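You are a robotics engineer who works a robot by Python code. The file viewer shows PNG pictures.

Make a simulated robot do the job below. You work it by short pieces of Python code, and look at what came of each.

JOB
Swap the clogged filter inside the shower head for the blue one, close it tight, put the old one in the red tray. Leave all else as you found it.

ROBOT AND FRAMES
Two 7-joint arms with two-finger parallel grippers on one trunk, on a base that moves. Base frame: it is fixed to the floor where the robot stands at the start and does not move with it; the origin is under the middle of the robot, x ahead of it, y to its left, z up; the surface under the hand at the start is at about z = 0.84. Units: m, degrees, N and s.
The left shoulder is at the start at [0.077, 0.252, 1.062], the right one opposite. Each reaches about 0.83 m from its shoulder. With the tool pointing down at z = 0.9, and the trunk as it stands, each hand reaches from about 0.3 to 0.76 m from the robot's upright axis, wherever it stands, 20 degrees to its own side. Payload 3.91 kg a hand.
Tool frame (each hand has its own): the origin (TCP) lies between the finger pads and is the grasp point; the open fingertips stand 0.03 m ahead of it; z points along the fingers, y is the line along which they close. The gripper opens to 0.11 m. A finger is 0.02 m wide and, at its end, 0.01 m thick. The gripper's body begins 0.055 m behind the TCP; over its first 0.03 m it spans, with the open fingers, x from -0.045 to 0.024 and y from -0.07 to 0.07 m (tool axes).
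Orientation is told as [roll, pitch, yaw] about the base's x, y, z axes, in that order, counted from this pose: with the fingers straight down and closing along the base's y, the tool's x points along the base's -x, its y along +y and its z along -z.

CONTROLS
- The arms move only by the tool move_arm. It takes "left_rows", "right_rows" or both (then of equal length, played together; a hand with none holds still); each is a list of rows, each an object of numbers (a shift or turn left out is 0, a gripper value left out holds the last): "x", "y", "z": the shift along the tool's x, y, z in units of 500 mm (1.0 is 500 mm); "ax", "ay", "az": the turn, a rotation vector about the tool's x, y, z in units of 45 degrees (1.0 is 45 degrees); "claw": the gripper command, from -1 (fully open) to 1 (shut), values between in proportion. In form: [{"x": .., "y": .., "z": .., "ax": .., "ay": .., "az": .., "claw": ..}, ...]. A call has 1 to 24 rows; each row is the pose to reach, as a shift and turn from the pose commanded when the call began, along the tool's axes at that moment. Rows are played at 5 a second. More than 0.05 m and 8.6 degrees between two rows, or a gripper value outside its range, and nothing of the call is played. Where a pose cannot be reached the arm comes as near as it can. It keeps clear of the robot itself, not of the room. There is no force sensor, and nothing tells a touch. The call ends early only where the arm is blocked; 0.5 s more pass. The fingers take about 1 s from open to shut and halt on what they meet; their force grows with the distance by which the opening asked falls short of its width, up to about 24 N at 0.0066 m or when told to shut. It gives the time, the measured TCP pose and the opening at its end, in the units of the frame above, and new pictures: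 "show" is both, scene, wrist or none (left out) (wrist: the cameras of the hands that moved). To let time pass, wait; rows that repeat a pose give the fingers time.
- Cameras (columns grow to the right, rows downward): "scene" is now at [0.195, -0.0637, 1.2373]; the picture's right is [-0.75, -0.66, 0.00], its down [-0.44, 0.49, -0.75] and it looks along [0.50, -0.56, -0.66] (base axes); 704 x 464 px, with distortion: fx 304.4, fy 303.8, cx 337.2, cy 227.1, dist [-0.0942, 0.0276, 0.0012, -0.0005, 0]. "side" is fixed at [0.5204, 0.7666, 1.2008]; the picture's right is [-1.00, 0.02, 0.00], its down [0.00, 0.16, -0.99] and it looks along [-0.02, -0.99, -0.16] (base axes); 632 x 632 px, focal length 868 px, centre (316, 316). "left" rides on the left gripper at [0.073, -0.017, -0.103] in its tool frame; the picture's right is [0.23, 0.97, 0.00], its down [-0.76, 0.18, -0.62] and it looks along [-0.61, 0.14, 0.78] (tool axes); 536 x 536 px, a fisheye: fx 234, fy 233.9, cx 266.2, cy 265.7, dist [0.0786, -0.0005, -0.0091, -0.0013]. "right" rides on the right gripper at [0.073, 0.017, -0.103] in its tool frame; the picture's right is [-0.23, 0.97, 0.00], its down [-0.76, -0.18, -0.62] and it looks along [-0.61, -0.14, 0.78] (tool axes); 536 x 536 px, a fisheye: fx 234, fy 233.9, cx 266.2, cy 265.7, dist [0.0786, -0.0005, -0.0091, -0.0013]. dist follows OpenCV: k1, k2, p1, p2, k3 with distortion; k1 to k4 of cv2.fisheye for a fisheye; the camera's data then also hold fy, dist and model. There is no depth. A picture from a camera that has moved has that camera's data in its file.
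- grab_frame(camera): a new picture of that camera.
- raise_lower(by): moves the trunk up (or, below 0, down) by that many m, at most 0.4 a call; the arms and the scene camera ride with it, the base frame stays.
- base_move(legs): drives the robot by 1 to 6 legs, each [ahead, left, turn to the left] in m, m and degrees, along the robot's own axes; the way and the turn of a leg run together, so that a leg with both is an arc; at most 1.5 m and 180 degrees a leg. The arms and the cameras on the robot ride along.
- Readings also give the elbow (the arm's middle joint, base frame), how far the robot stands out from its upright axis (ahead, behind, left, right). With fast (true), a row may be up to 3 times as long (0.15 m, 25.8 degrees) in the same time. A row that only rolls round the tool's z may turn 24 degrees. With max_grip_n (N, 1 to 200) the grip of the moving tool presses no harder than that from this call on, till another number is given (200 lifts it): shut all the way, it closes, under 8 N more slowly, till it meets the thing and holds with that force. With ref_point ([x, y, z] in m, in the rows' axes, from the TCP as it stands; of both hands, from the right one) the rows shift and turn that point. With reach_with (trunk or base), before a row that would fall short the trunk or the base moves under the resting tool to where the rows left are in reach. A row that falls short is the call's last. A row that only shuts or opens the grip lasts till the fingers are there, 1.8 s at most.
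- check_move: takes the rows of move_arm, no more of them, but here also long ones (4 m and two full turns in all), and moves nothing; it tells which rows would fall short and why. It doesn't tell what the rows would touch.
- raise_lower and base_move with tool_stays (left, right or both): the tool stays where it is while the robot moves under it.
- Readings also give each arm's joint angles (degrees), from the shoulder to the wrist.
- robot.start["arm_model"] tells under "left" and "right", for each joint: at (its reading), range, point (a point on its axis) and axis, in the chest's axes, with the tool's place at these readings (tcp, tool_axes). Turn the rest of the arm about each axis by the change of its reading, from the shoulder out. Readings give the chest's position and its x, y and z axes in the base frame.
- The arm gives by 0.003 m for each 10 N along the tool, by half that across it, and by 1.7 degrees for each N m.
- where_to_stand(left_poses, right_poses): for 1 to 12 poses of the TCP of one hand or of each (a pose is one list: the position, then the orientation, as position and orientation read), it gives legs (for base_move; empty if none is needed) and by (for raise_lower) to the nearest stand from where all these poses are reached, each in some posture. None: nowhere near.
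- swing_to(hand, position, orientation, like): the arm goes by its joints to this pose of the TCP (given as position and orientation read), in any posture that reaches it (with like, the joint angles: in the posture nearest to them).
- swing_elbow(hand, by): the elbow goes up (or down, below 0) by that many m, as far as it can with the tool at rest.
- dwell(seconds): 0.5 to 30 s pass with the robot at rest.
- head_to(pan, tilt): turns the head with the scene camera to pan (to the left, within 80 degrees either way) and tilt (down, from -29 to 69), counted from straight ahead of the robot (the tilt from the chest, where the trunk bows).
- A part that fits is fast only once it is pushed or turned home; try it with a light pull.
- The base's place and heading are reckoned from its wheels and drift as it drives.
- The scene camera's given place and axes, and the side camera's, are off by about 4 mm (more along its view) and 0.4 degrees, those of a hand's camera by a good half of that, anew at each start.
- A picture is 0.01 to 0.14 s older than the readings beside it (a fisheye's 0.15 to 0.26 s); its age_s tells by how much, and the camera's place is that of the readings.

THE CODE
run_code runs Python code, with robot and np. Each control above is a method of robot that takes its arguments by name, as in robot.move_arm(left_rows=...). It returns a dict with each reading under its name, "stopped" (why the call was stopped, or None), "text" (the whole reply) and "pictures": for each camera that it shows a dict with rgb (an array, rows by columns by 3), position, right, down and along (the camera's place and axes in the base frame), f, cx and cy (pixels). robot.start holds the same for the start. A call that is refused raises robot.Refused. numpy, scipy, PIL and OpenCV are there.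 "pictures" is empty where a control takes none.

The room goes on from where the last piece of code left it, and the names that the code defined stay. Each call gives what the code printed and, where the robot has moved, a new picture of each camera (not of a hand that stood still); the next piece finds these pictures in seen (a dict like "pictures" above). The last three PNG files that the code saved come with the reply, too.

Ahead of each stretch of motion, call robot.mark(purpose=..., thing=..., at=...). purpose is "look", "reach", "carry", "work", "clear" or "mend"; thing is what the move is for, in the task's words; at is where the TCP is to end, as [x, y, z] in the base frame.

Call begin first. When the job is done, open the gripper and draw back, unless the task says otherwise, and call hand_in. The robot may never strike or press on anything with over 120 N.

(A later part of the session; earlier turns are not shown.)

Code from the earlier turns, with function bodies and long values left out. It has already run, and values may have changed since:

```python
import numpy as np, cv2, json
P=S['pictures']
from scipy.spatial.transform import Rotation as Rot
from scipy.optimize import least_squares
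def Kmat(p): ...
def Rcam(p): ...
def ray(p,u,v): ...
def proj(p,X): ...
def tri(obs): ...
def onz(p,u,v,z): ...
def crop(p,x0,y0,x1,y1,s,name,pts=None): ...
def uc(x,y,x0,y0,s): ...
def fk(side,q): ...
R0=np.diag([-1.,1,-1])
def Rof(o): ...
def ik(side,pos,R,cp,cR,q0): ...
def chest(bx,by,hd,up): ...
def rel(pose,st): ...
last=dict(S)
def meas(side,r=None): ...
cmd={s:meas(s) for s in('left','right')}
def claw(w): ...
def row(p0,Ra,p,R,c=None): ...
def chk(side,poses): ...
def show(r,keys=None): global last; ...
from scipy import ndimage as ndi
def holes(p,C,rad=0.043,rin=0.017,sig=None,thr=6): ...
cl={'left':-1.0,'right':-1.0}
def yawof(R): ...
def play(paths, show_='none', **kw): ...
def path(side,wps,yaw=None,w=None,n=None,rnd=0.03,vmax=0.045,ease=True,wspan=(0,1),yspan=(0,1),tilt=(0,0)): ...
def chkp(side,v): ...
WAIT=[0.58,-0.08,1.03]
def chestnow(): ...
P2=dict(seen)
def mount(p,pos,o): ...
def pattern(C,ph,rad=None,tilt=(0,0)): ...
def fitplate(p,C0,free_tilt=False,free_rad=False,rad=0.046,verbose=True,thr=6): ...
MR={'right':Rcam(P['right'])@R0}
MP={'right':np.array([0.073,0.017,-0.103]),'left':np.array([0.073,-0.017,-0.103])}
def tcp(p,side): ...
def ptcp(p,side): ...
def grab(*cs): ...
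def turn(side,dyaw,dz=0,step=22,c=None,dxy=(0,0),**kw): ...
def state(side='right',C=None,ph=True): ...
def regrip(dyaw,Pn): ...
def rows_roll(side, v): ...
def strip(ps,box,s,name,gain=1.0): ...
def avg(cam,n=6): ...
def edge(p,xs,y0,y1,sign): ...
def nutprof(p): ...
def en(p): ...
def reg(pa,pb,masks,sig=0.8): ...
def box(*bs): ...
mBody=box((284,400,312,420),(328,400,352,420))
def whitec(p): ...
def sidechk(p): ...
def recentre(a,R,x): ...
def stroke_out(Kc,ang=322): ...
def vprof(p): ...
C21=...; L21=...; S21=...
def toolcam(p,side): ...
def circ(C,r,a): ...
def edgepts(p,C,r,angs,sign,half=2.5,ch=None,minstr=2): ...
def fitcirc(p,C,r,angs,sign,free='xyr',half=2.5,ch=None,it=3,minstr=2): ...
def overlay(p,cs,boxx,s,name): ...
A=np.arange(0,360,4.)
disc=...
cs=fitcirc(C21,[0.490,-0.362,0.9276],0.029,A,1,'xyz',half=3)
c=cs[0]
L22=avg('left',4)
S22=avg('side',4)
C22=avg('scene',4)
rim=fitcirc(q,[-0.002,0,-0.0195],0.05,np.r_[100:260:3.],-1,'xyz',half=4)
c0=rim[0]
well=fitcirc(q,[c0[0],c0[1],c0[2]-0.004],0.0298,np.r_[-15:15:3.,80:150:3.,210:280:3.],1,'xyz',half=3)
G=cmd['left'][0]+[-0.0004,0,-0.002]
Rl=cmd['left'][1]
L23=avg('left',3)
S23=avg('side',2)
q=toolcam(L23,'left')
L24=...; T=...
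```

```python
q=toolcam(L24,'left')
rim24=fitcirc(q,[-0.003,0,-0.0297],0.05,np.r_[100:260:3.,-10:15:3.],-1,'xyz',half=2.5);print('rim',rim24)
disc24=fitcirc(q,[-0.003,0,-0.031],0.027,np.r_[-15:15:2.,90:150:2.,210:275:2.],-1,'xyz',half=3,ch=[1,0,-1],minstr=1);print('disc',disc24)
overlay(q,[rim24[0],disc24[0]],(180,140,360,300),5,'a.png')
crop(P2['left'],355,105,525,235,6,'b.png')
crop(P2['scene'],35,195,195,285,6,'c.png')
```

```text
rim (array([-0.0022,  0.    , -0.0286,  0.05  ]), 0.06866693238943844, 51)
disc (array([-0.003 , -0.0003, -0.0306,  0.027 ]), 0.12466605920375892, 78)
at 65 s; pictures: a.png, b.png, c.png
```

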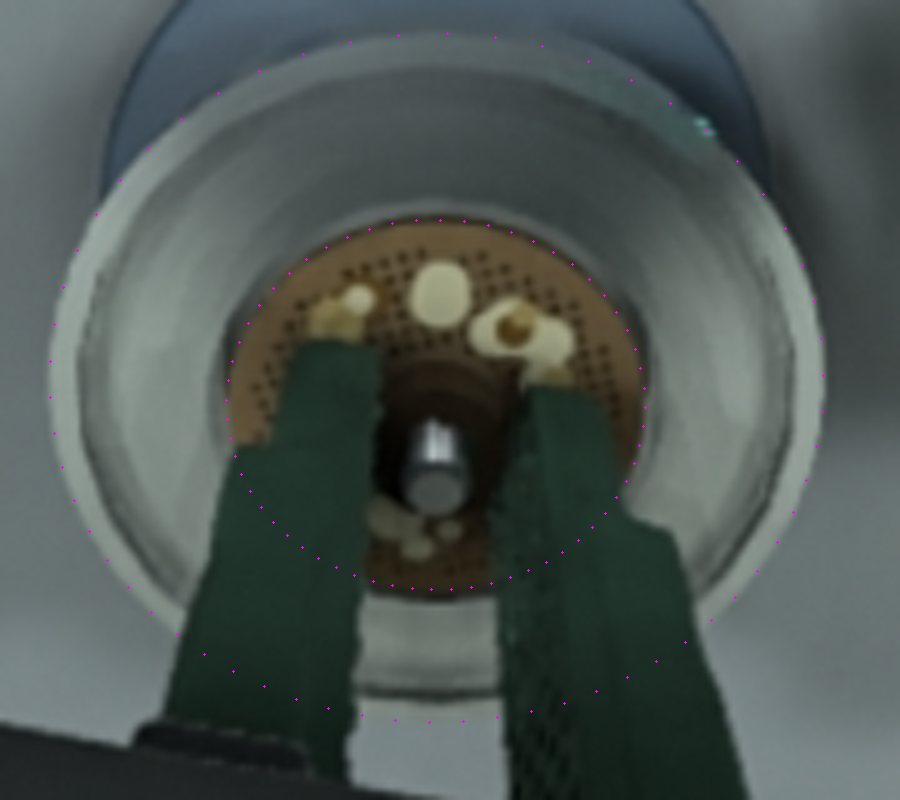

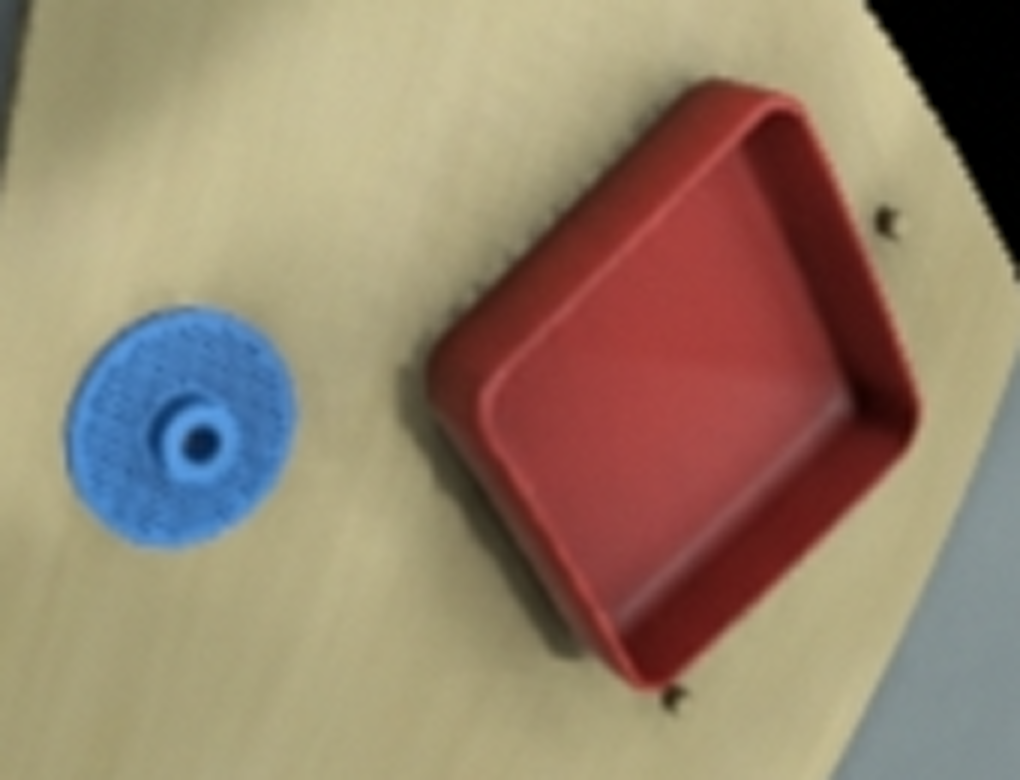

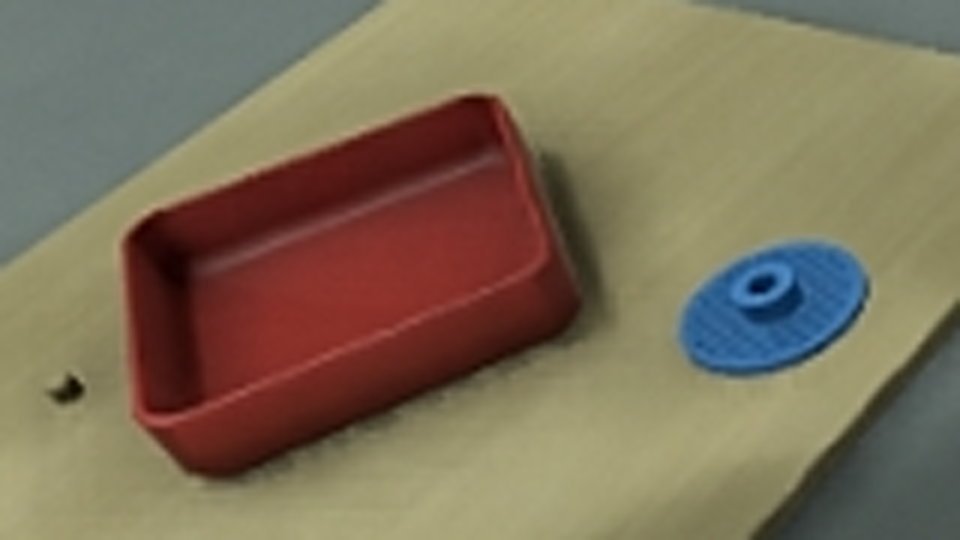

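```python
pl,ps=P2['left'],P2['scene']
cor=[]
for l,s in(((482,402),(548,262)),((790,98),(150,424)),((918,420),(126,235)),((650,688),(492,96))):
    X,e=tri([(pl,*uc(*l,355,105,6)),(ps,*uc(*s,35,195,6))]);cor.append(X);print(X,e,onz(pl,*uc(*l,355,105,6),0.878))
cor=np.array(cor);print('centre',cor.mean(0),[np.linalg.norm(cor[i]-cor[i-1]).round(3) for i in range(4)],np.degrees(np.arctan2(*(cor[1]-cor[0])[1::-1])))
print('A with side',tri([(pl,*uc(482,402,355,105,6)),(P['side'],*uc(592,238,20,530,4))]))
print('hub',tri([(pl,*uc(201,442,355,105,6)),(ps,*uc(762,286,35,195,6))]),tri([(pl,*uc(201,442,355,105,6)),(P['side'],*uc(617,179,20,530,4))]))
print('disc',fitcirc(pl,[0.630,0.065,0.853],0.027,A,-1,'xyz',half=5,ch=[-1,0,1]))
print('board corner',tri([(pl,331,249),(ps,225,210)]),tri([(pl,372,27),(ps,111,340)]))
```

```text
[0.6246 0.1272 0.8743] [0.0002, 0.0002] [0.6229 0.1248 0.878 ]
[0.5658 0.2156 0.8722] [0.0005, 0.0005] [0.5645 0.2088 0.878 ]
[0.65   0.2798 0.8681] [0.0012, 0.0012] [0.6445 0.2655 0.878 ]
[0.7083 0.1874 0.8736] [0.0005, 0.0005] [0.7049 0.1838 0.878 ]
centre [0.6372 0.2025 0.872 ] [np.float64(0.103), np.float64(0.106), np.float64(0.106), np.float64(0.109)] 123.65041194888525
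A with side (array([0.6247, 0.1237, 0.8804]), [0.0026, 0.0026])
hub (array([0.6288, 0.0684, 0.8576]), [0.0005, 0.0005]) (array([0.6287, 0.0651, 0.8647]), [0.0026, 0.0026])
disc (array([0.627 , 0.0653, 0.8546, 0.027 ]), 0.13546055442651903, 90)
board corner (array([ 0.7275, -0.0222,  0.8476]), [0.0022, 0.0022]) (array([0.4461, 0.0823, 0.8413]), [0.0003, 0.0003])
at 65 s; pictures: none, as the robot has not moved
```

```python
def chain(side,*segs):
    c0,k0=cmd[side],cl[side];out=[]
    for wps,kw in segs:
        v=path(side,wps,**kw);out+=v;cmd[side]=(v[-1][0],v[-1][1]);cl[side]=v[-1][2]
    cmd[side],cl[side]=c0,k0;return out
p0=cmd['left'][0];TR=np.array([0.636,0.197,0.897])
v=chain('left',([p0+[0,0,0.026]],dict(n=4,ease=False)),([p0+[0,0,0.05],[TR[0],TR[1],0.955],TR],dict(vmax=0.047,rnd=0.035)))
t=chkp('left',v);print(len(v),t)
if 'every row' in t and len(v)<=24:
    robot.mark(purpose='carry',thing='clogged filter to the red tray',at=list(TR))
    r=play({'left':v})
    L25=avg('left',3);S25=avg('side',2);C25=avg('scene',2)
    crop(L25,140,100,400,320,4,'a.png')
    crop(C25,35,180,195,285,6,'b.png')
    crop(S25,20,500,260,632,4,'c.png')
```

```text
20 left hand would fall short: row 17, 18, 19, 20 (row 17: joint 7 at its end (1 is at the shoulder); short by 0.025 m and 1.0 degrees; another posture of the arm reaches the last pose; with reach_with the robot looks for a place from which the rows are in reach)
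at 65 s; pictures: scene, side
```

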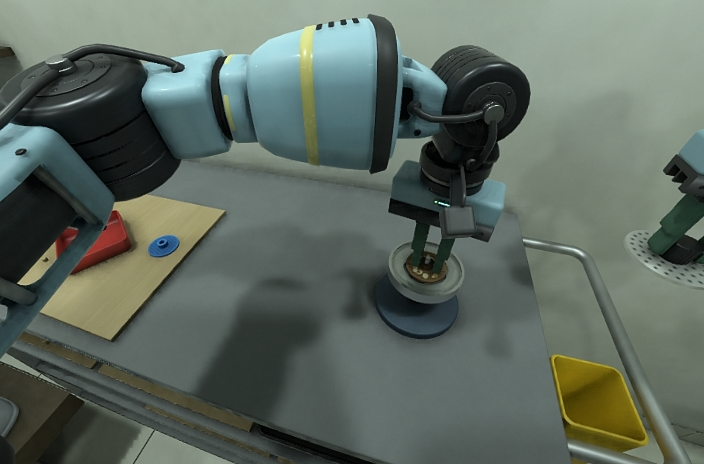

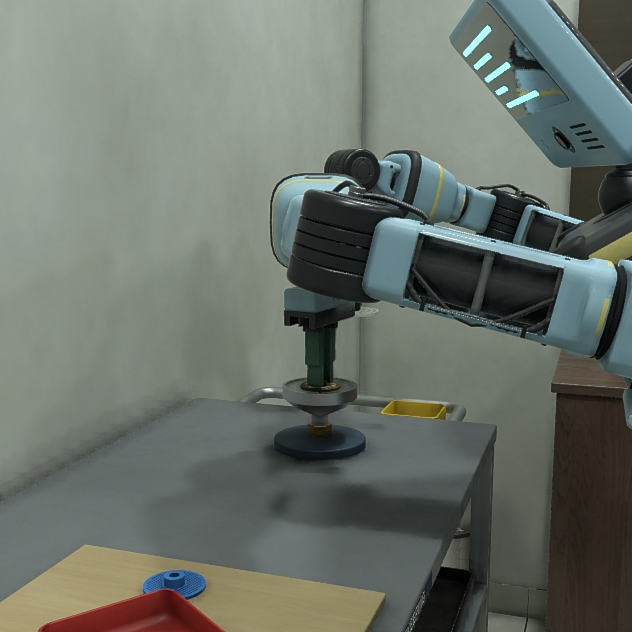

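```python
v=chain('left',([p0+[0,0,0.026]],dict(n=4,ease=False)),([p0+[0,0,0.05],[TR[0],TR[1],0.955],TR],dict(vmax=0.047,rnd=0.035,yaw=10,yspan=(0.05,0.9))))
t=chkp('left',v);print(len(v),t)
if 'every row' in t and len(v)<=24:
    robot.mark(purpose='carry',thing='clogged filter to the red tray',at=list(TR))
    r=play({'left':v})
    L25=avg('left',3);S25=avg('side',2);C25=avg('scene',2)
    crop(L25,140,100,400,320,4,'a.png')
    crop(C25,35,180,195,285,6,'b.png')
    crop(S25,20,500,260,632,4,'c.png')
```

```text
20 every row is in reach
stopped None clock 69.0
left [0.6368, 0.1977, 0.8959] [-0.1, 0.0, 10.1] 0.0172 [132.1, 79.4, -98.0, 88.6, -88.2, 91.8, -142.9]
right [0.4441, -0.6347, 1.0198] [0.0, -0.1, 155.1] 0.0289 [136.3, 48.0, -85.6, 90.1, 99.8, -105.0, -129.2]
base [0.0113, -0.1836, -17.9] chest [0.0723, -0.2028, 1.0755]
  cmd left [0.636 0.197 0.897] [ 0.  0. 10.] err mm [ 0.8  0.7 -1.1]
at 69 s; pictures: scene, left, side, a.png, b.png, c.png
```

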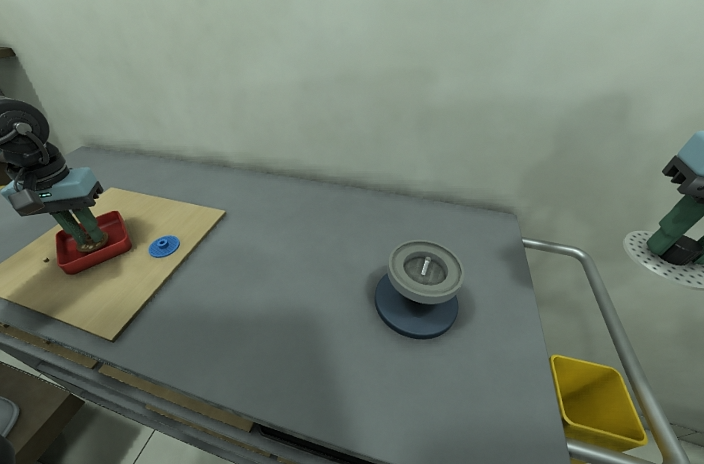

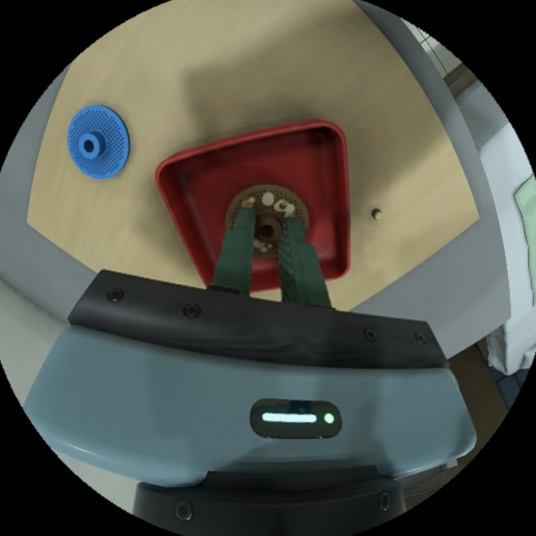

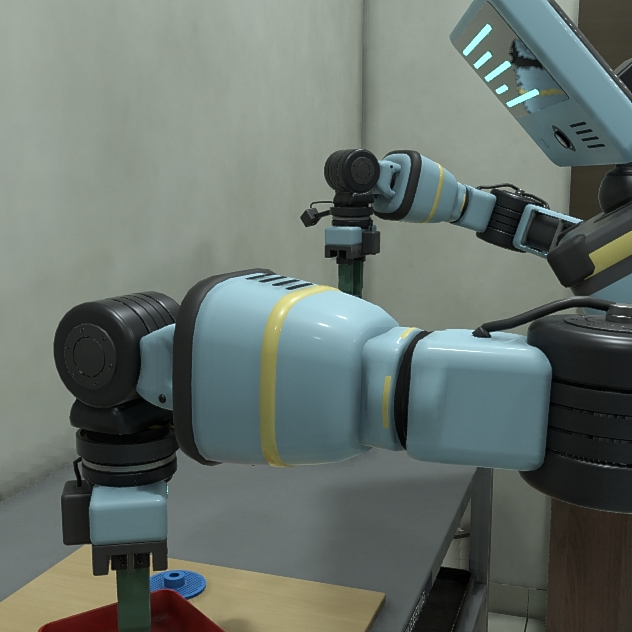

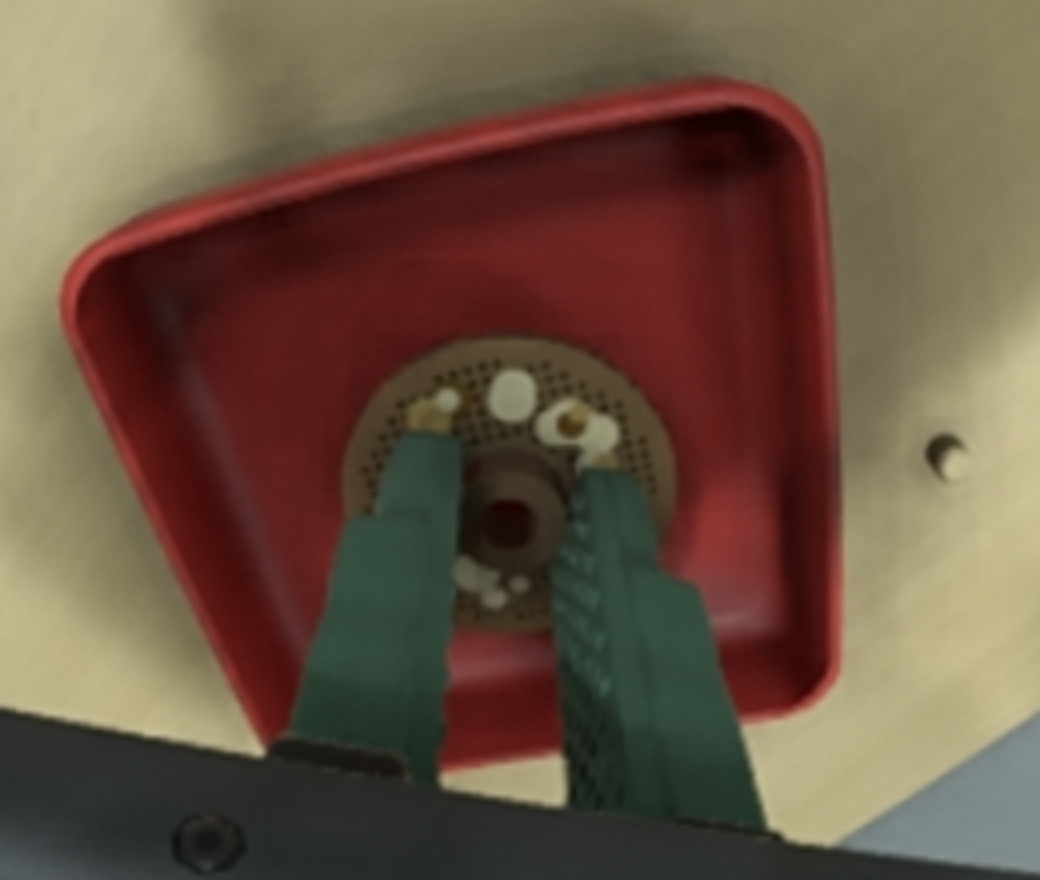

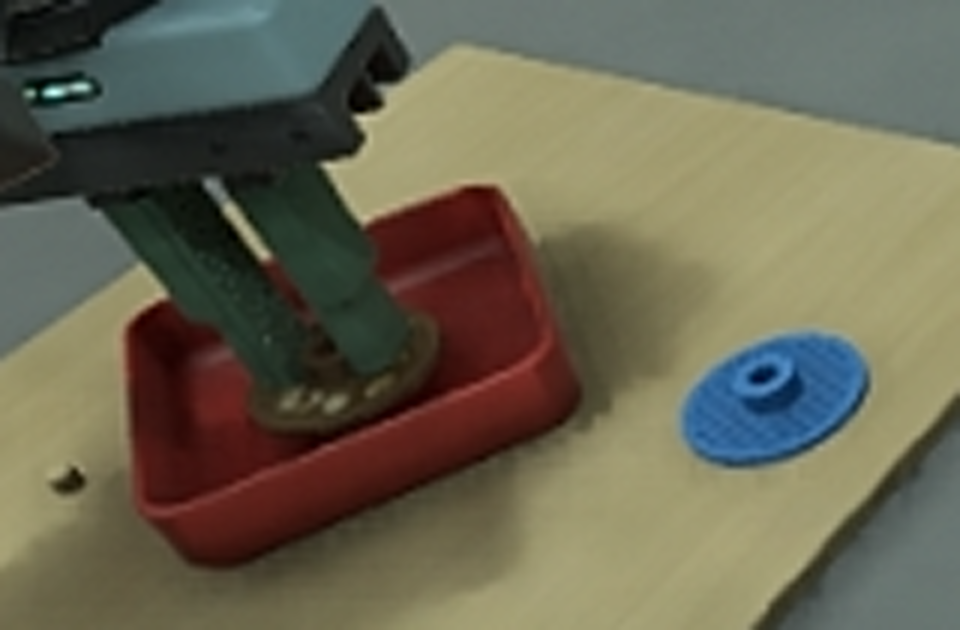

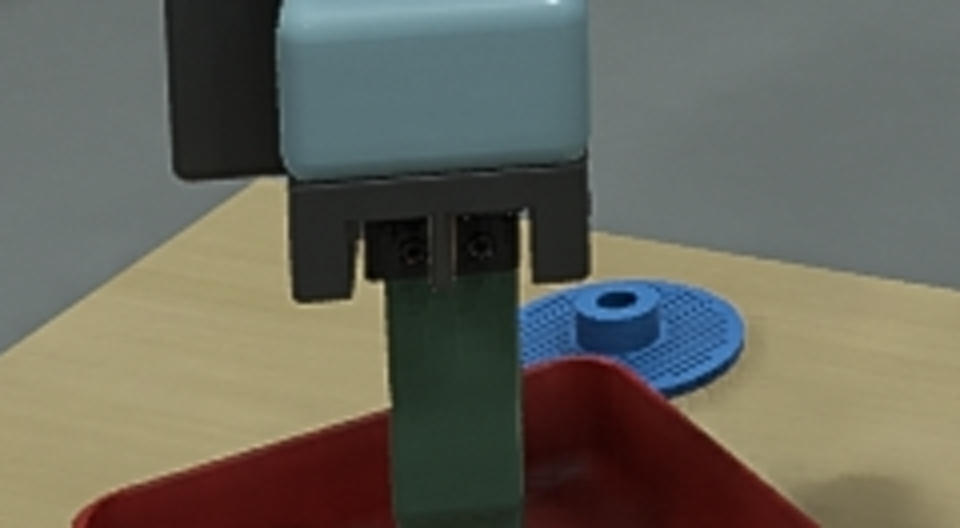

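```python
def cmdcam(p,side,pose=None):
    a,R=pose or cmd[side];q=dict(p);q['position']=a+R@MP[side];q['right'],q['down'],q['along']=MR[side]@R.T;return q
q=cmdcam(L25,'left')
bd=fitcirc(q,[0.628,0.066,0.8535],0.027,A,-1,'xyz',half=7,ch=[-1,0,1]);print('disc',bd)
c=bd[0]
hole=fitcirc(q,[c[0],c[1],c[2]+0.009],0.0045,A,1,'xyr',half=3,ch=[0,0,1]);print('hole',hole)
overlay(q,[c,hole[0],np.r_[c[:2],c[2]+0.009,0.009]],(55,95,145,190),10,'a.png')
qq=cmdcam(P2['left'],'left',(np.array(WAIT),Rof([0,0,-30])))
print('hole tri',tri([(q,*proj(q,hole[0][:3])[0]),(qq,*uc(201,442,355,105,6))]))
crop(C25,378,230,478,315,10,'b.png')
```

```text
disc (array([0.6251, 0.0641, 0.8478, 0.027 ]), 0.18266474247206899, 90)
hole (array([0.625 , 0.0644, 0.8568, 0.0043]), 0.0023053218179765363, 90)
hole tri (array([0.6255, 0.0656, 0.8591]), [0.0014, 0.0014])
at 69 s; pictures: a.png, b.png
```

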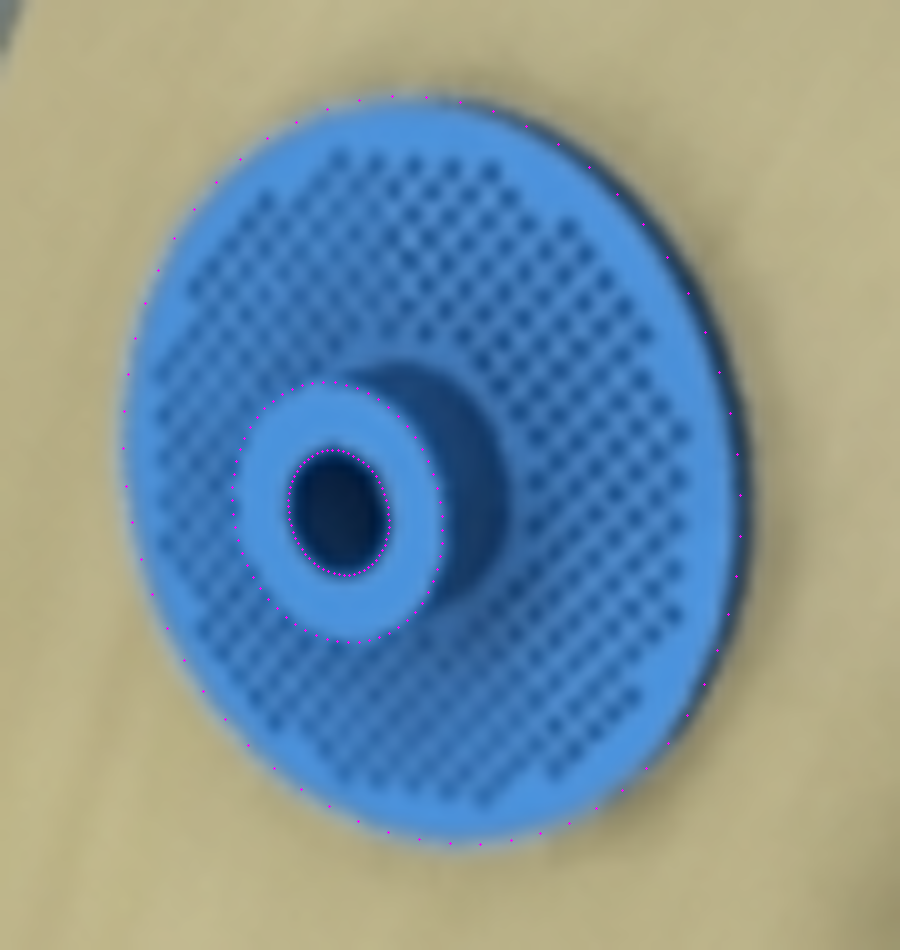

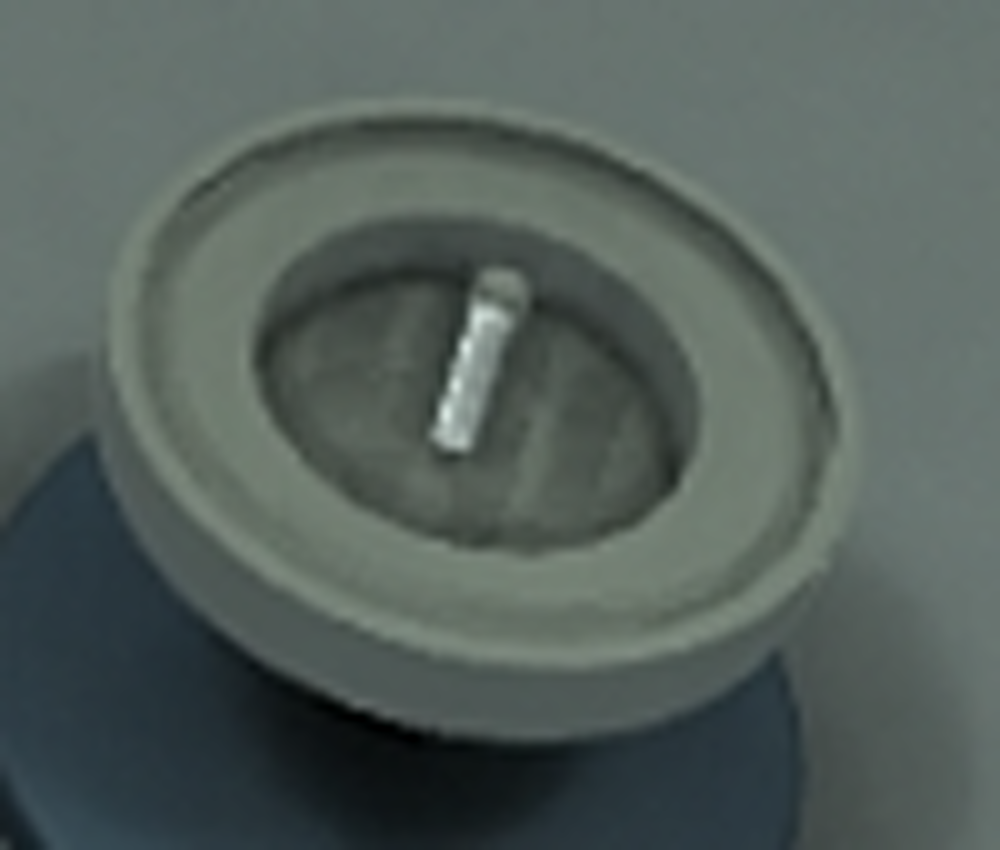

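```python
T=np.array([TR[0],TR[1],0.8848]);Rl=cmd['left'][1]
robot.mark(purpose='carry',thing='clogged filter to the red tray',at=list(T))
v=path('left',[T],n=3);v+=[(T,Rl,claw(0.030))]
r=play({'left':v})
B=np.array([0.6272,0.0652,0.897])
v=path('left',[[T[0],T[1],0.932],[B[0],B[1],0.932],B],yaw=-5,vmax=0.035,rnd=0.025)
t=chkp('left',v);print(len(v),t)
if 'every row' in t and last['left_gripper_width']>0.025:
    robot.mark(purpose='reach',thing='blue filter',at=list(B))
    r=play({'left':v})
    L26=avg('left',3);S26=avg('side',3);C26=avg('scene',2)
    q=toolcam(L26,'left')
    bd=fitcirc(q,[-0.003,0,-0.0475],0.027,np.r_[-15:15:2.,70:290:3.],-1,'xyz',half=7,ch=[-1,0,1]);print('disc',bd)
    c=bd[0];hole=fitcirc(q,[c[0],c[1],c[2]+0.009],0.0044,A,1,'xyr',half=3,ch=[0,0,1]);print('hole',hole)
    overlay(q,[c,hole[0]],(190,130,450,300),4,'a.png')
    crop(S26,100,500,260,632,6,'c.png')
```

```text
stopped None clock 70.0
left [0.6372, 0.1967, 0.8864] [0.0, 0.0, 10.1] 0.03 [130.9, 79.5, -98.3, 88.7, -88.4, 90.3, -142.8]
right [0.444, -0.635, 1.0197] [0.0, -0.1, 155.1] 0.0289 [136.3, 48.0, -85.6, 90.1, 99.8, -104.9, -129.2]
base [0.0113, -0.1836, -17.9] chest [0.0721, -0.2032, 1.0756]
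  cmd left [0.636  0.197  0.8848] [ 0.  0. 10.] err mm [ 1.2 -0.3  1.6]
8 every row is in reach
stopped None clock 72.5
left [0.6287, 0.0664, 0.8969] [0.3, -0.2, -5.0] 0.0301 [131.4, 68.8, -97.4, 98.6, -86.8, 90.7, -137.6]
right [0.4442, -0.6348, 1.0198] [0.0, -0.1, 155.1] 0.0289 [136.9, 48.0, -86.1, 90.1, 100.2, -104.9, -129.3]
base [0.0113, -0.1836, -17.9] chest [0.0723, -0.2038, 1.0735]
  cmd left [0.6272 0.0652 0.897 ] [ 0.  0. -5.] err mm [ 1.5  1.2 -0.1]
disc (array([-0.0008, -0.0012, -0.0437,  0.027 ]), 0.06914343703018702, 77)
hole (array([-0.0009, -0.0011, -0.0347,  0.0043]), 0.07184763751123986, 90)
at 73 s; pictures: scene, left, side, a.png, c.png
```

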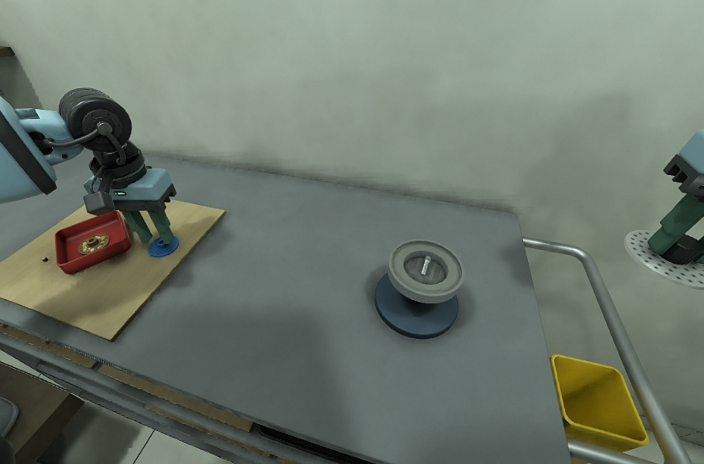

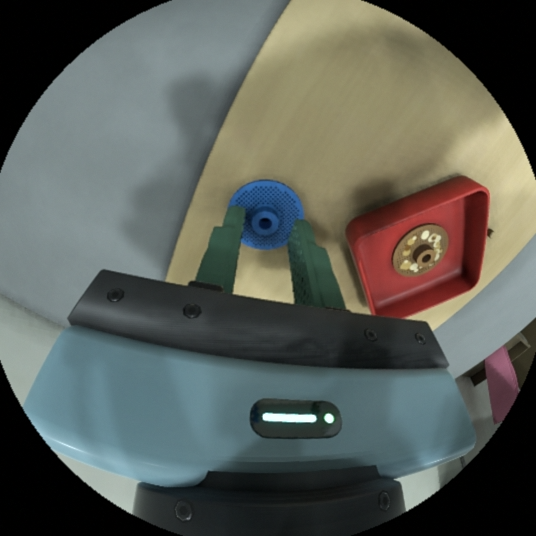

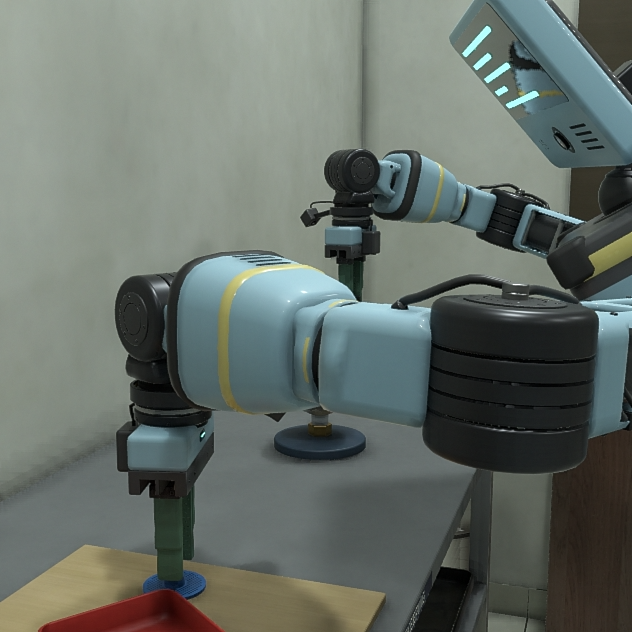

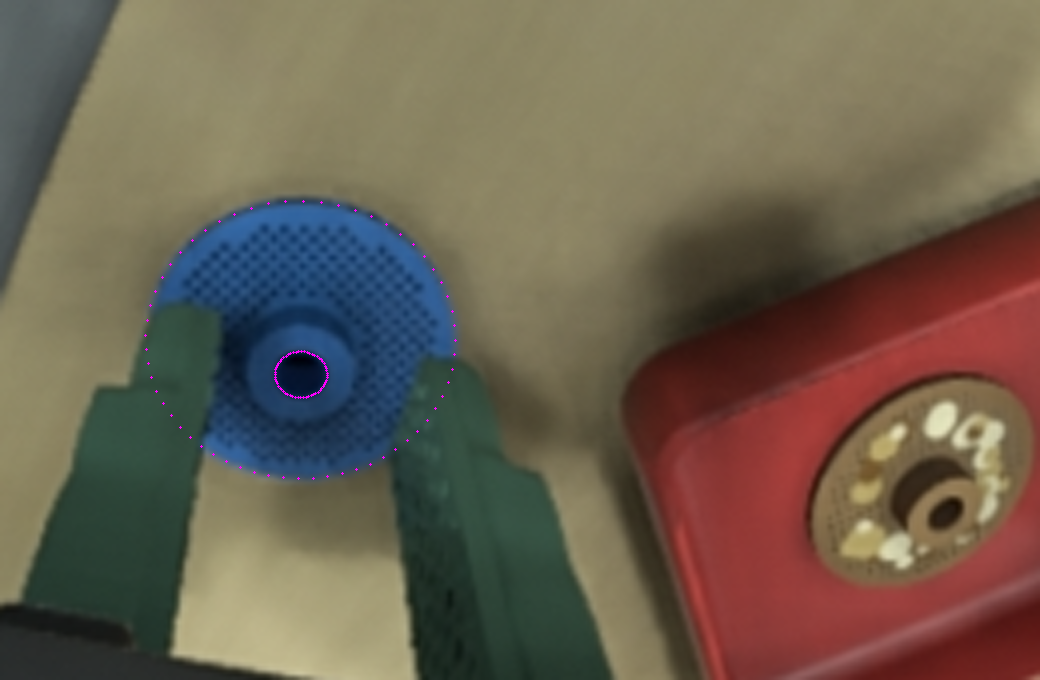

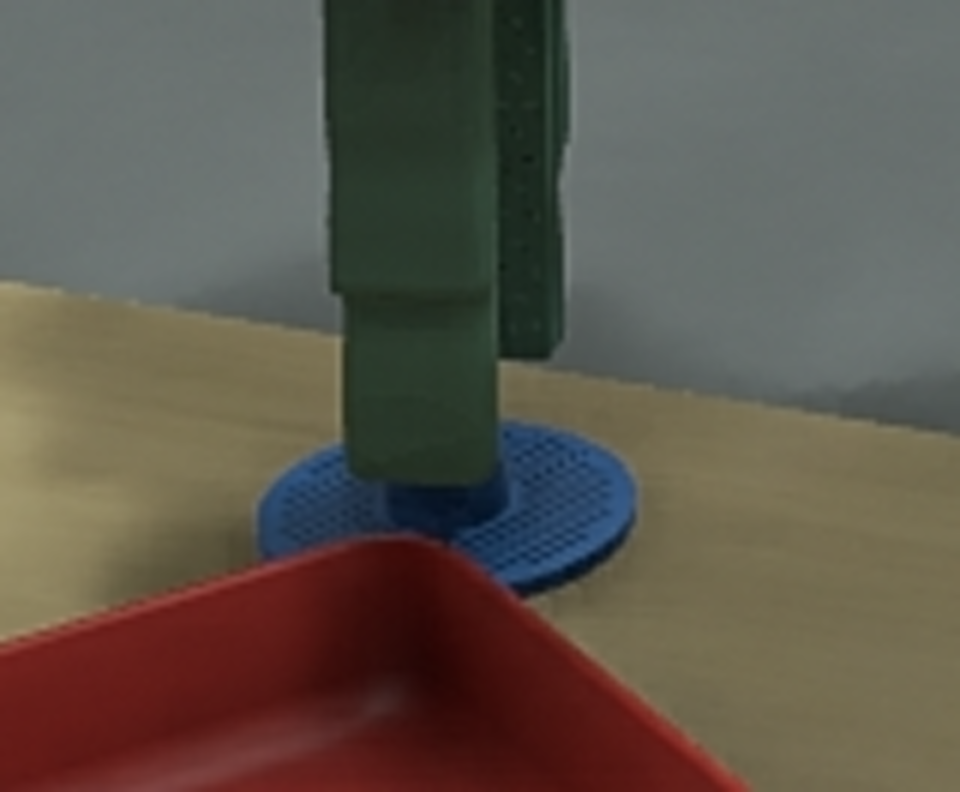

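```python
def Rz(a): return Rot.from_euler('z',a,degrees=True).as_matrix()
T=cmd['left'][0]+Rz(-5)@np.array([0.0018,-0.001,-0.0133]);Rl=cmd['left'][1]
robot.mark(purpose='reach',thing='blue filter',at=list(T))
v=path('left',[T],n=3,w=0.025);v+=[(T,Rl,1.0)]
r=play({'left':v})
def bluefit(p,name=None):
    q=toolcam(p,'left')
    bd=fitcirc(q,[-0.0028,-0.0003,-0.0306],0.027,np.r_[-15:15:2.,90:275:3.],-1,'xyz',half=4,ch=[-1,0,1]);c=bd[0]
    hole=fitcirc(q,[c[0],c[1],c[2]+0.009],0.0044,A,1,'xyr',half=2,ch=[0,0,1],minstr=0.7);print('disc',bd,'hole',hole)
    return q,bd[0],hole[0]
L27=avg('left',2);q,bd,hole=bluefit(L27)
if 0.014<last['left_gripper_width']<0.021 and np.linalg.norm(bd[:3]-[-0.0028,-0.0003,-0.0306])<0.003:
    Hh=np.array([0.4975,-0.3608,0.983])
    v=path('left',[T+[0,0,0.06],[0.51,-0.32,1.005],[Hh[0],Hh[1],1.005],Hh],yaw=-30,yspan=(0.1,0.85),vmax=0.043,rnd=0.04)
    t=chkp('left',v);print(len(v),t)
    if 'every row' in t:
        robot.mark(purpose='carry',thing='blue filter into the shower head',at=list(G))
        r=play({'left':v})
        L28=avg('left',4);S28=avg('side',5);C28=avg('scene',4)
        q,bd,hole=bluefit(L28)
        rim=fitcirc(q,[-0.0026,0,-0.055],0.05,np.r_[100:260:3.,-10:15:3.,60:100:3.,260:290:3.],-1,'xyz',half=2.5);print('rim',rim)
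        overlay(q,[bd,hole,rim[0]],(180,130,360,290),5,'a.png')
        crop(S28,278,345,362,410,14,'c.png')
        crop(C28,378,215,478,315,9,'b.png')
```

```text
stopped None clock 74.1
left [0.6291, 0.0646, 0.8836] [0.3, -0.2, -5.0] 0.0171 [129.9, 68.5, -97.7, 98.3, -87.6, 89.1, -137.6]
right [0.4442, -0.6348, 1.0198] [0.0, -0.1, 155.1] 0.0289 [136.9, 48.0, -86.1, 90.1, 100.2, -104.9, -129.3]
base [0.0113, -0.1836, -17.9] chest [0.0723, -0.2038, 1.0735]
  cmd left [0.6289 0.064  0.8837] [ 0.  0. -5.] err mm [ 0.2  0.6 -0.1]
disc (array([-0.0026, -0.0003, -0.0307,  0.027 ]), 0.08324119231062702, 75) hole (array([-0.0027, -0.0003, -0.0217,  0.0043]), 0.12319332910277038, 90)
15 every row is in reach
stopped None clock 77.5
left [0.4984, -0.3613, 0.9825] [-0.1, -0.1, -29.9] 0.0171 [136.9, 7.5, -90.8, 80.7, -75.7, 93.4, -118.4]
right [0.4443, -0.6346, 1.0198] [0.0, -0.1, 155.1] 0.0289 [136.7, 48.0, -85.9, 90.1, 100.0, -104.9, -129.3]
base [0.0113, -0.1835, -17.9] chest [0.0721, -0.2015, 1.0741]
  cmd left [ 0.4975 -0.3608  0.983 ] [  0.   0. -30.] err mm [ 0.9 -0.5 -0.5]
disc (array([-0.0023, -0.0003, -0.0316,  0.027 ]), 0.09027800998231278, 76) hole (array([-0.0013,  0.0002, -0.0226,  0.0035]), 0.12962208545215104, 90)
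rim (array([-0.002 ,  0.0013, -0.0596,  0.05  ]), 0.1376560548555783, 79)
at 78 s; pictures: scene, left, side, a.png, c.png, b.png
```

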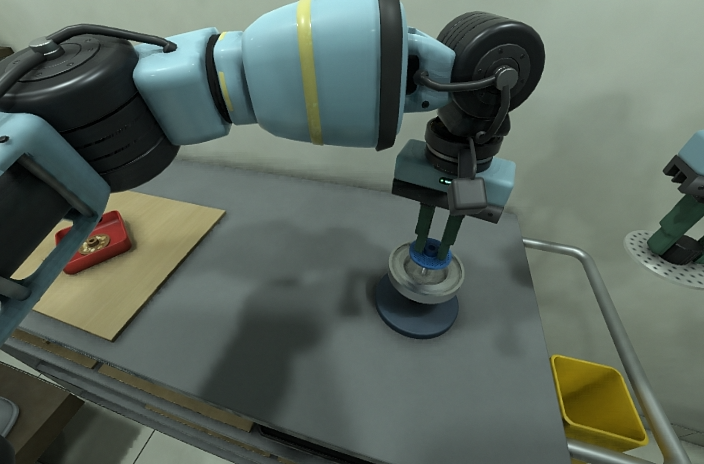

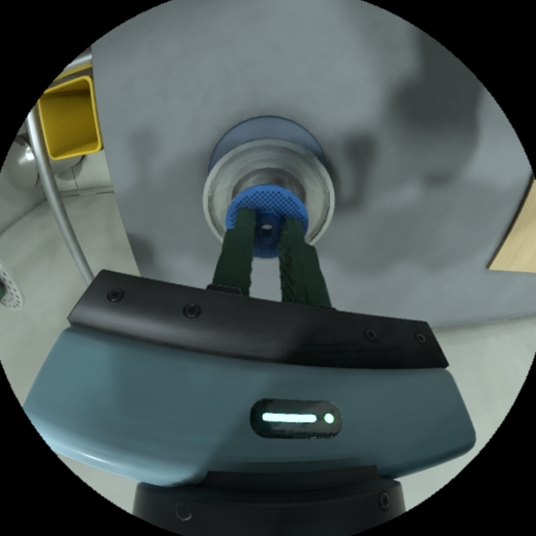

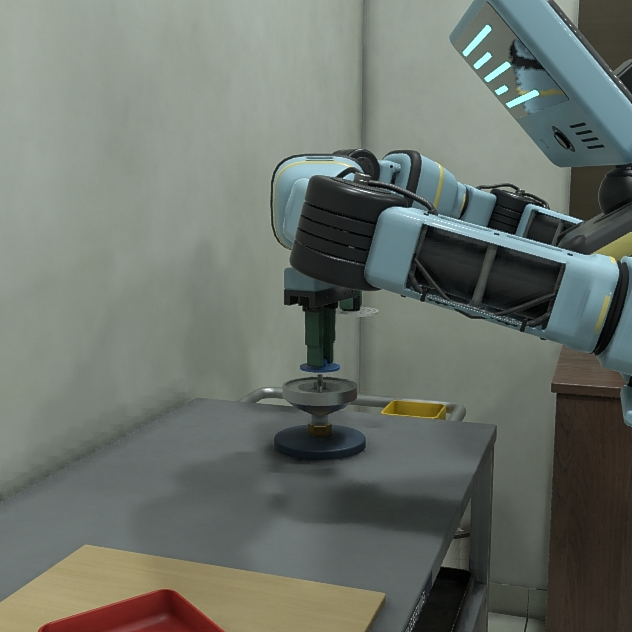

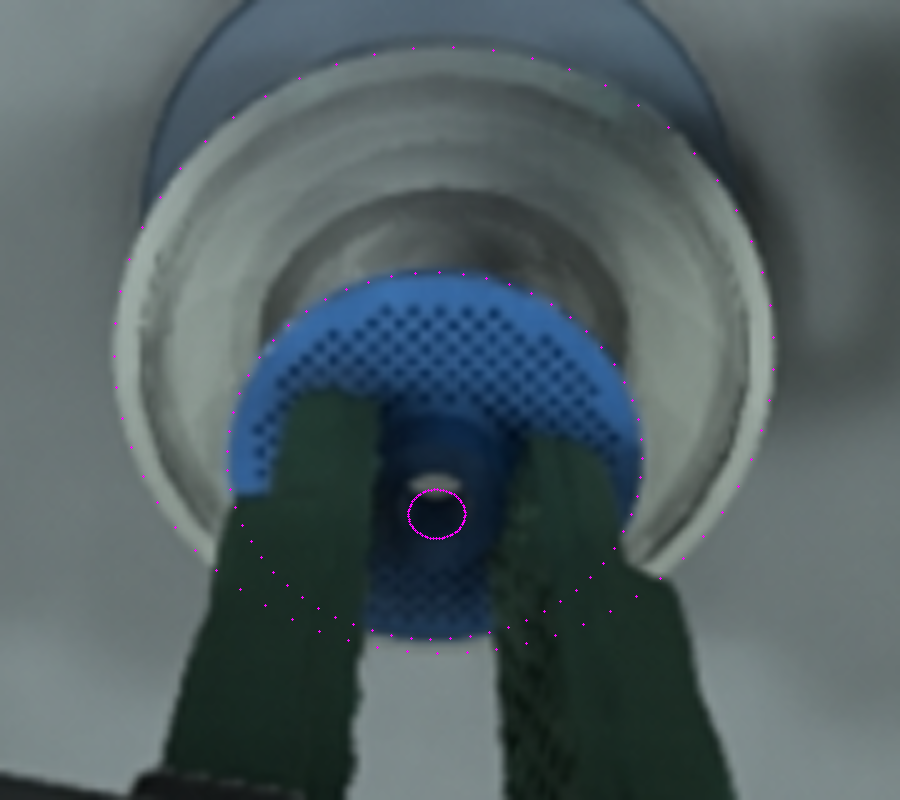

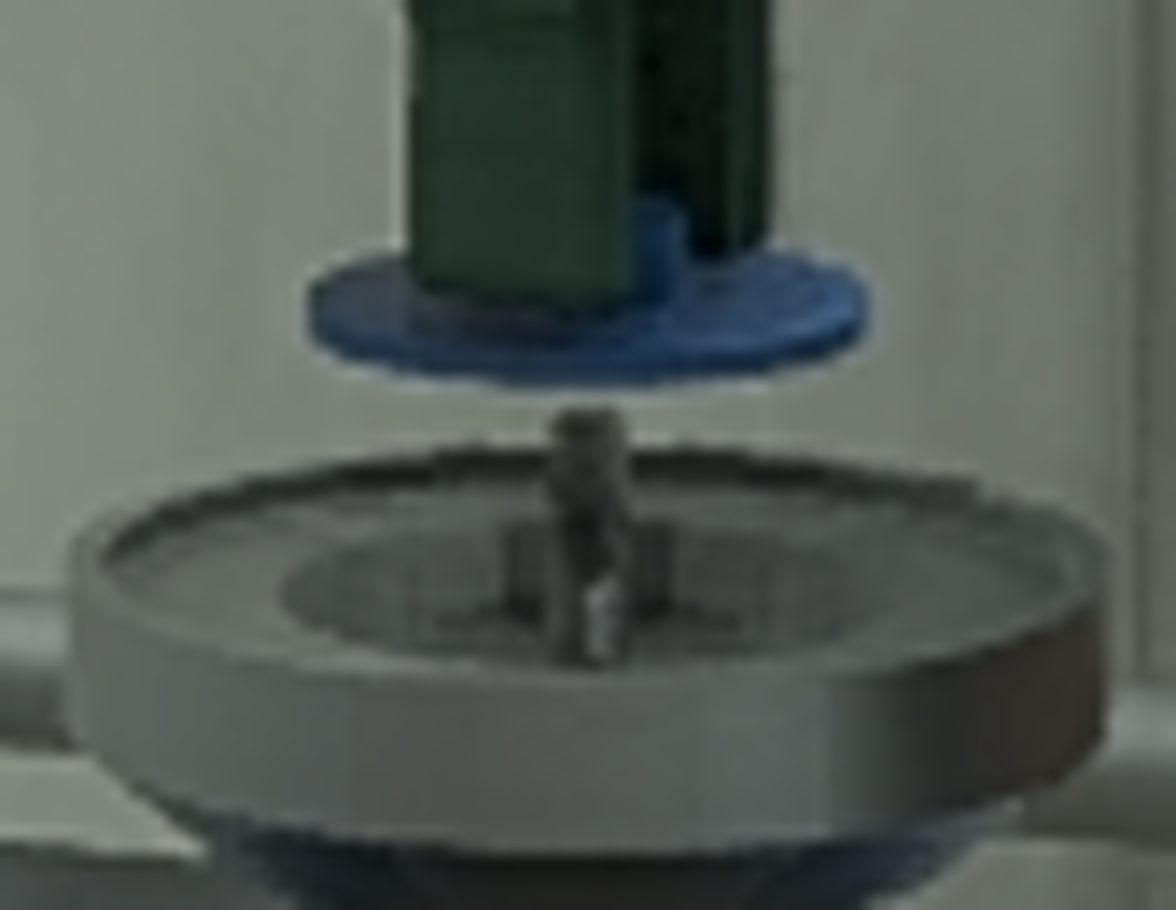

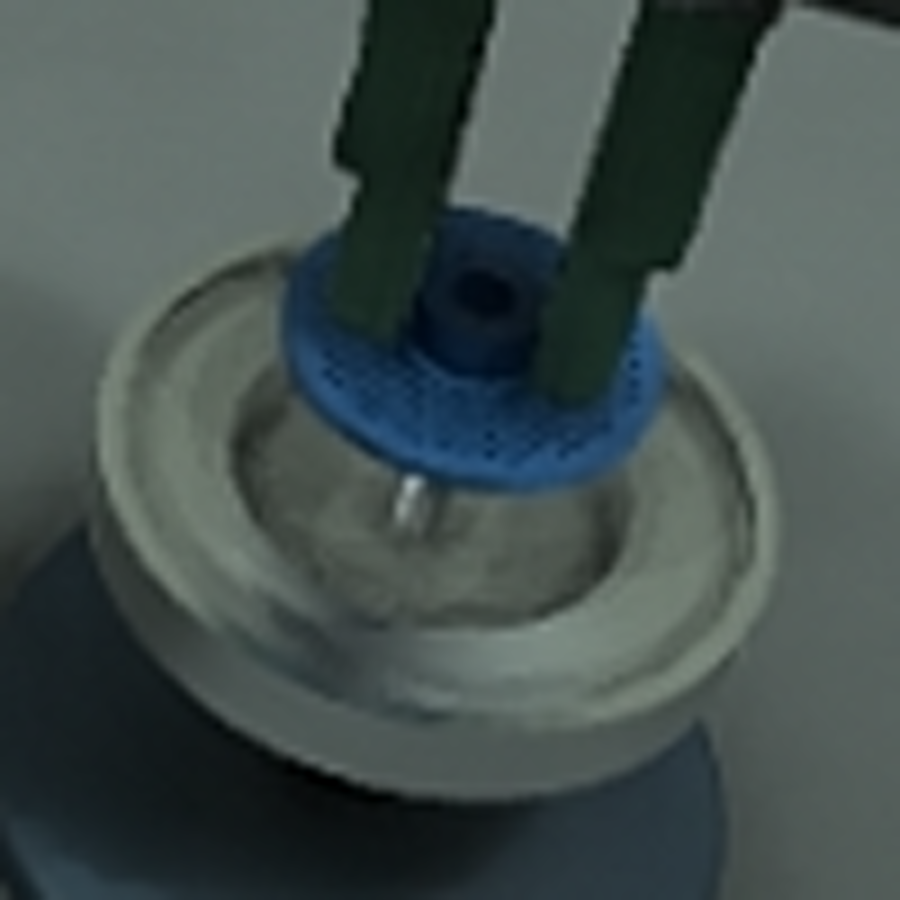

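```python
def scene_rim(p):
    return fitcirc(p,[0.4905,-0.3625,0.9315],0.0495,np.r_[40:130:3.,-130:-50:3.],-1,'xy',half=3)
for nm,p,dz,ch in(('blue',C28,0.025,[-1,0,1]),):
    rm=scene_rim(p);print('rim',rm)
    d=fitcirc(p,[rm[0][0],rm[0][1],0.9315+dz],0.027,np.r_[40:130:3.,-135:-60:3.,-40:0:3.],-1,'xy',half=3,ch=ch);print('disc',d)
    az=np.arctan2(*(rm[0][1::-1]-p['position'][1::-1]));lat=np.array([-np.sin(az),np.cos(az)])
    print('rim - disc, lateral mm',(rm[0][:2]-d[0][:2])@lat*1000,lat)
    overlay(p,[rm[0],d[0]],(378,215,478,315),9,'b.png')
```

```text
rim (array([ 0.4895, -0.3619,  0.9315,  0.0495]), 0.2895902417543589, 53)
disc (array([ 0.4899, -0.3626,  0.9565,  0.027 ]), 0.15710700446568832, 65)
rim - disc, lateral mm 0.3843530262939957 [0.4518 0.8921]
at 78 s; pictures: b.png
```

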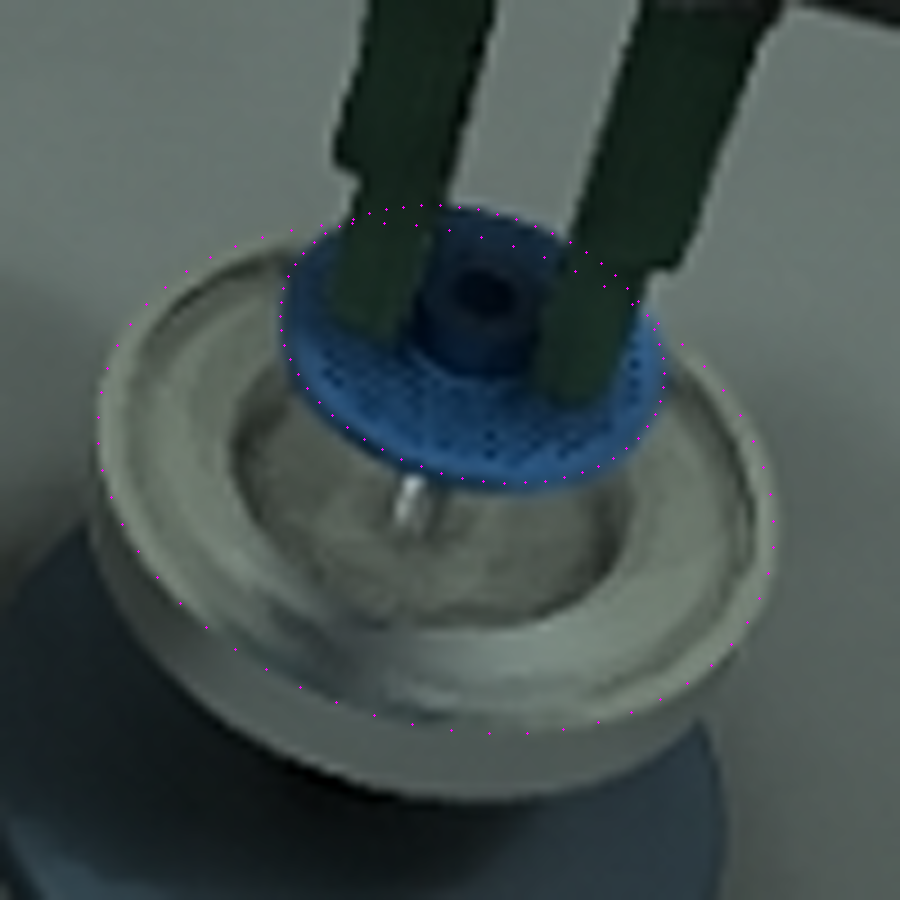

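```python
p0,Rl=cmd['left'];xy=p0[:2]+[-0.0001,0.0009]
robot.mark(purpose='carry',thing='blue filter into the shower head',at=[*xy,float(G[2])])
r=play({'left':[(np.r_[xy,z],Rl,1.0) for z in(0.9805,0.978,0.9755,0.973,0.9705)]})
L29=avg('left',3);S29=avg('side',4)
q,bd,hole=bluefit(L29)
print('body',reg(S28,S29,mBody),'finger',reg(S28,S29,box((303,335,336,352))))
crop(L29,180,130,360,290,5,'a.png')
crop(S29,278,345,362,410,14,'c.png')
```

```text
stopped None clock 79.0
left [0.4965, -0.3614, 0.9713] [-0.2, -0.2, -29.9] 0.0171 [135.8, 8.0, -91.3, 82.1, -76.7, 92.3, -117.8]
right [0.4443, -0.635, 1.0196] [0.1, -0.3, 155.1] 0.0289 [136.6, 48.0, -85.9, 90.1, 100.0, -104.9, -129.3]
base [0.0114, -0.1836, -17.9] chest [0.0721, -0.2018, 1.0741]
  cmd left [ 0.4974 -0.3599  0.9705] [  0.   0. -30.] err mm [-0.9 -1.5  0.8]
disc (array([-0.0022, -0.0003, -0.0316,  0.027 ]), 0.12498237461943881, 75) hole (array([-0.0021, -0.0004, -0.0226,  0.0045]), 0.14714415486129967, 86)
body [ 0.0108 -0.001 ] finger [0.4954 9.1816]
at 79 s; pictures: scene, left, side, a.png, c.png
```

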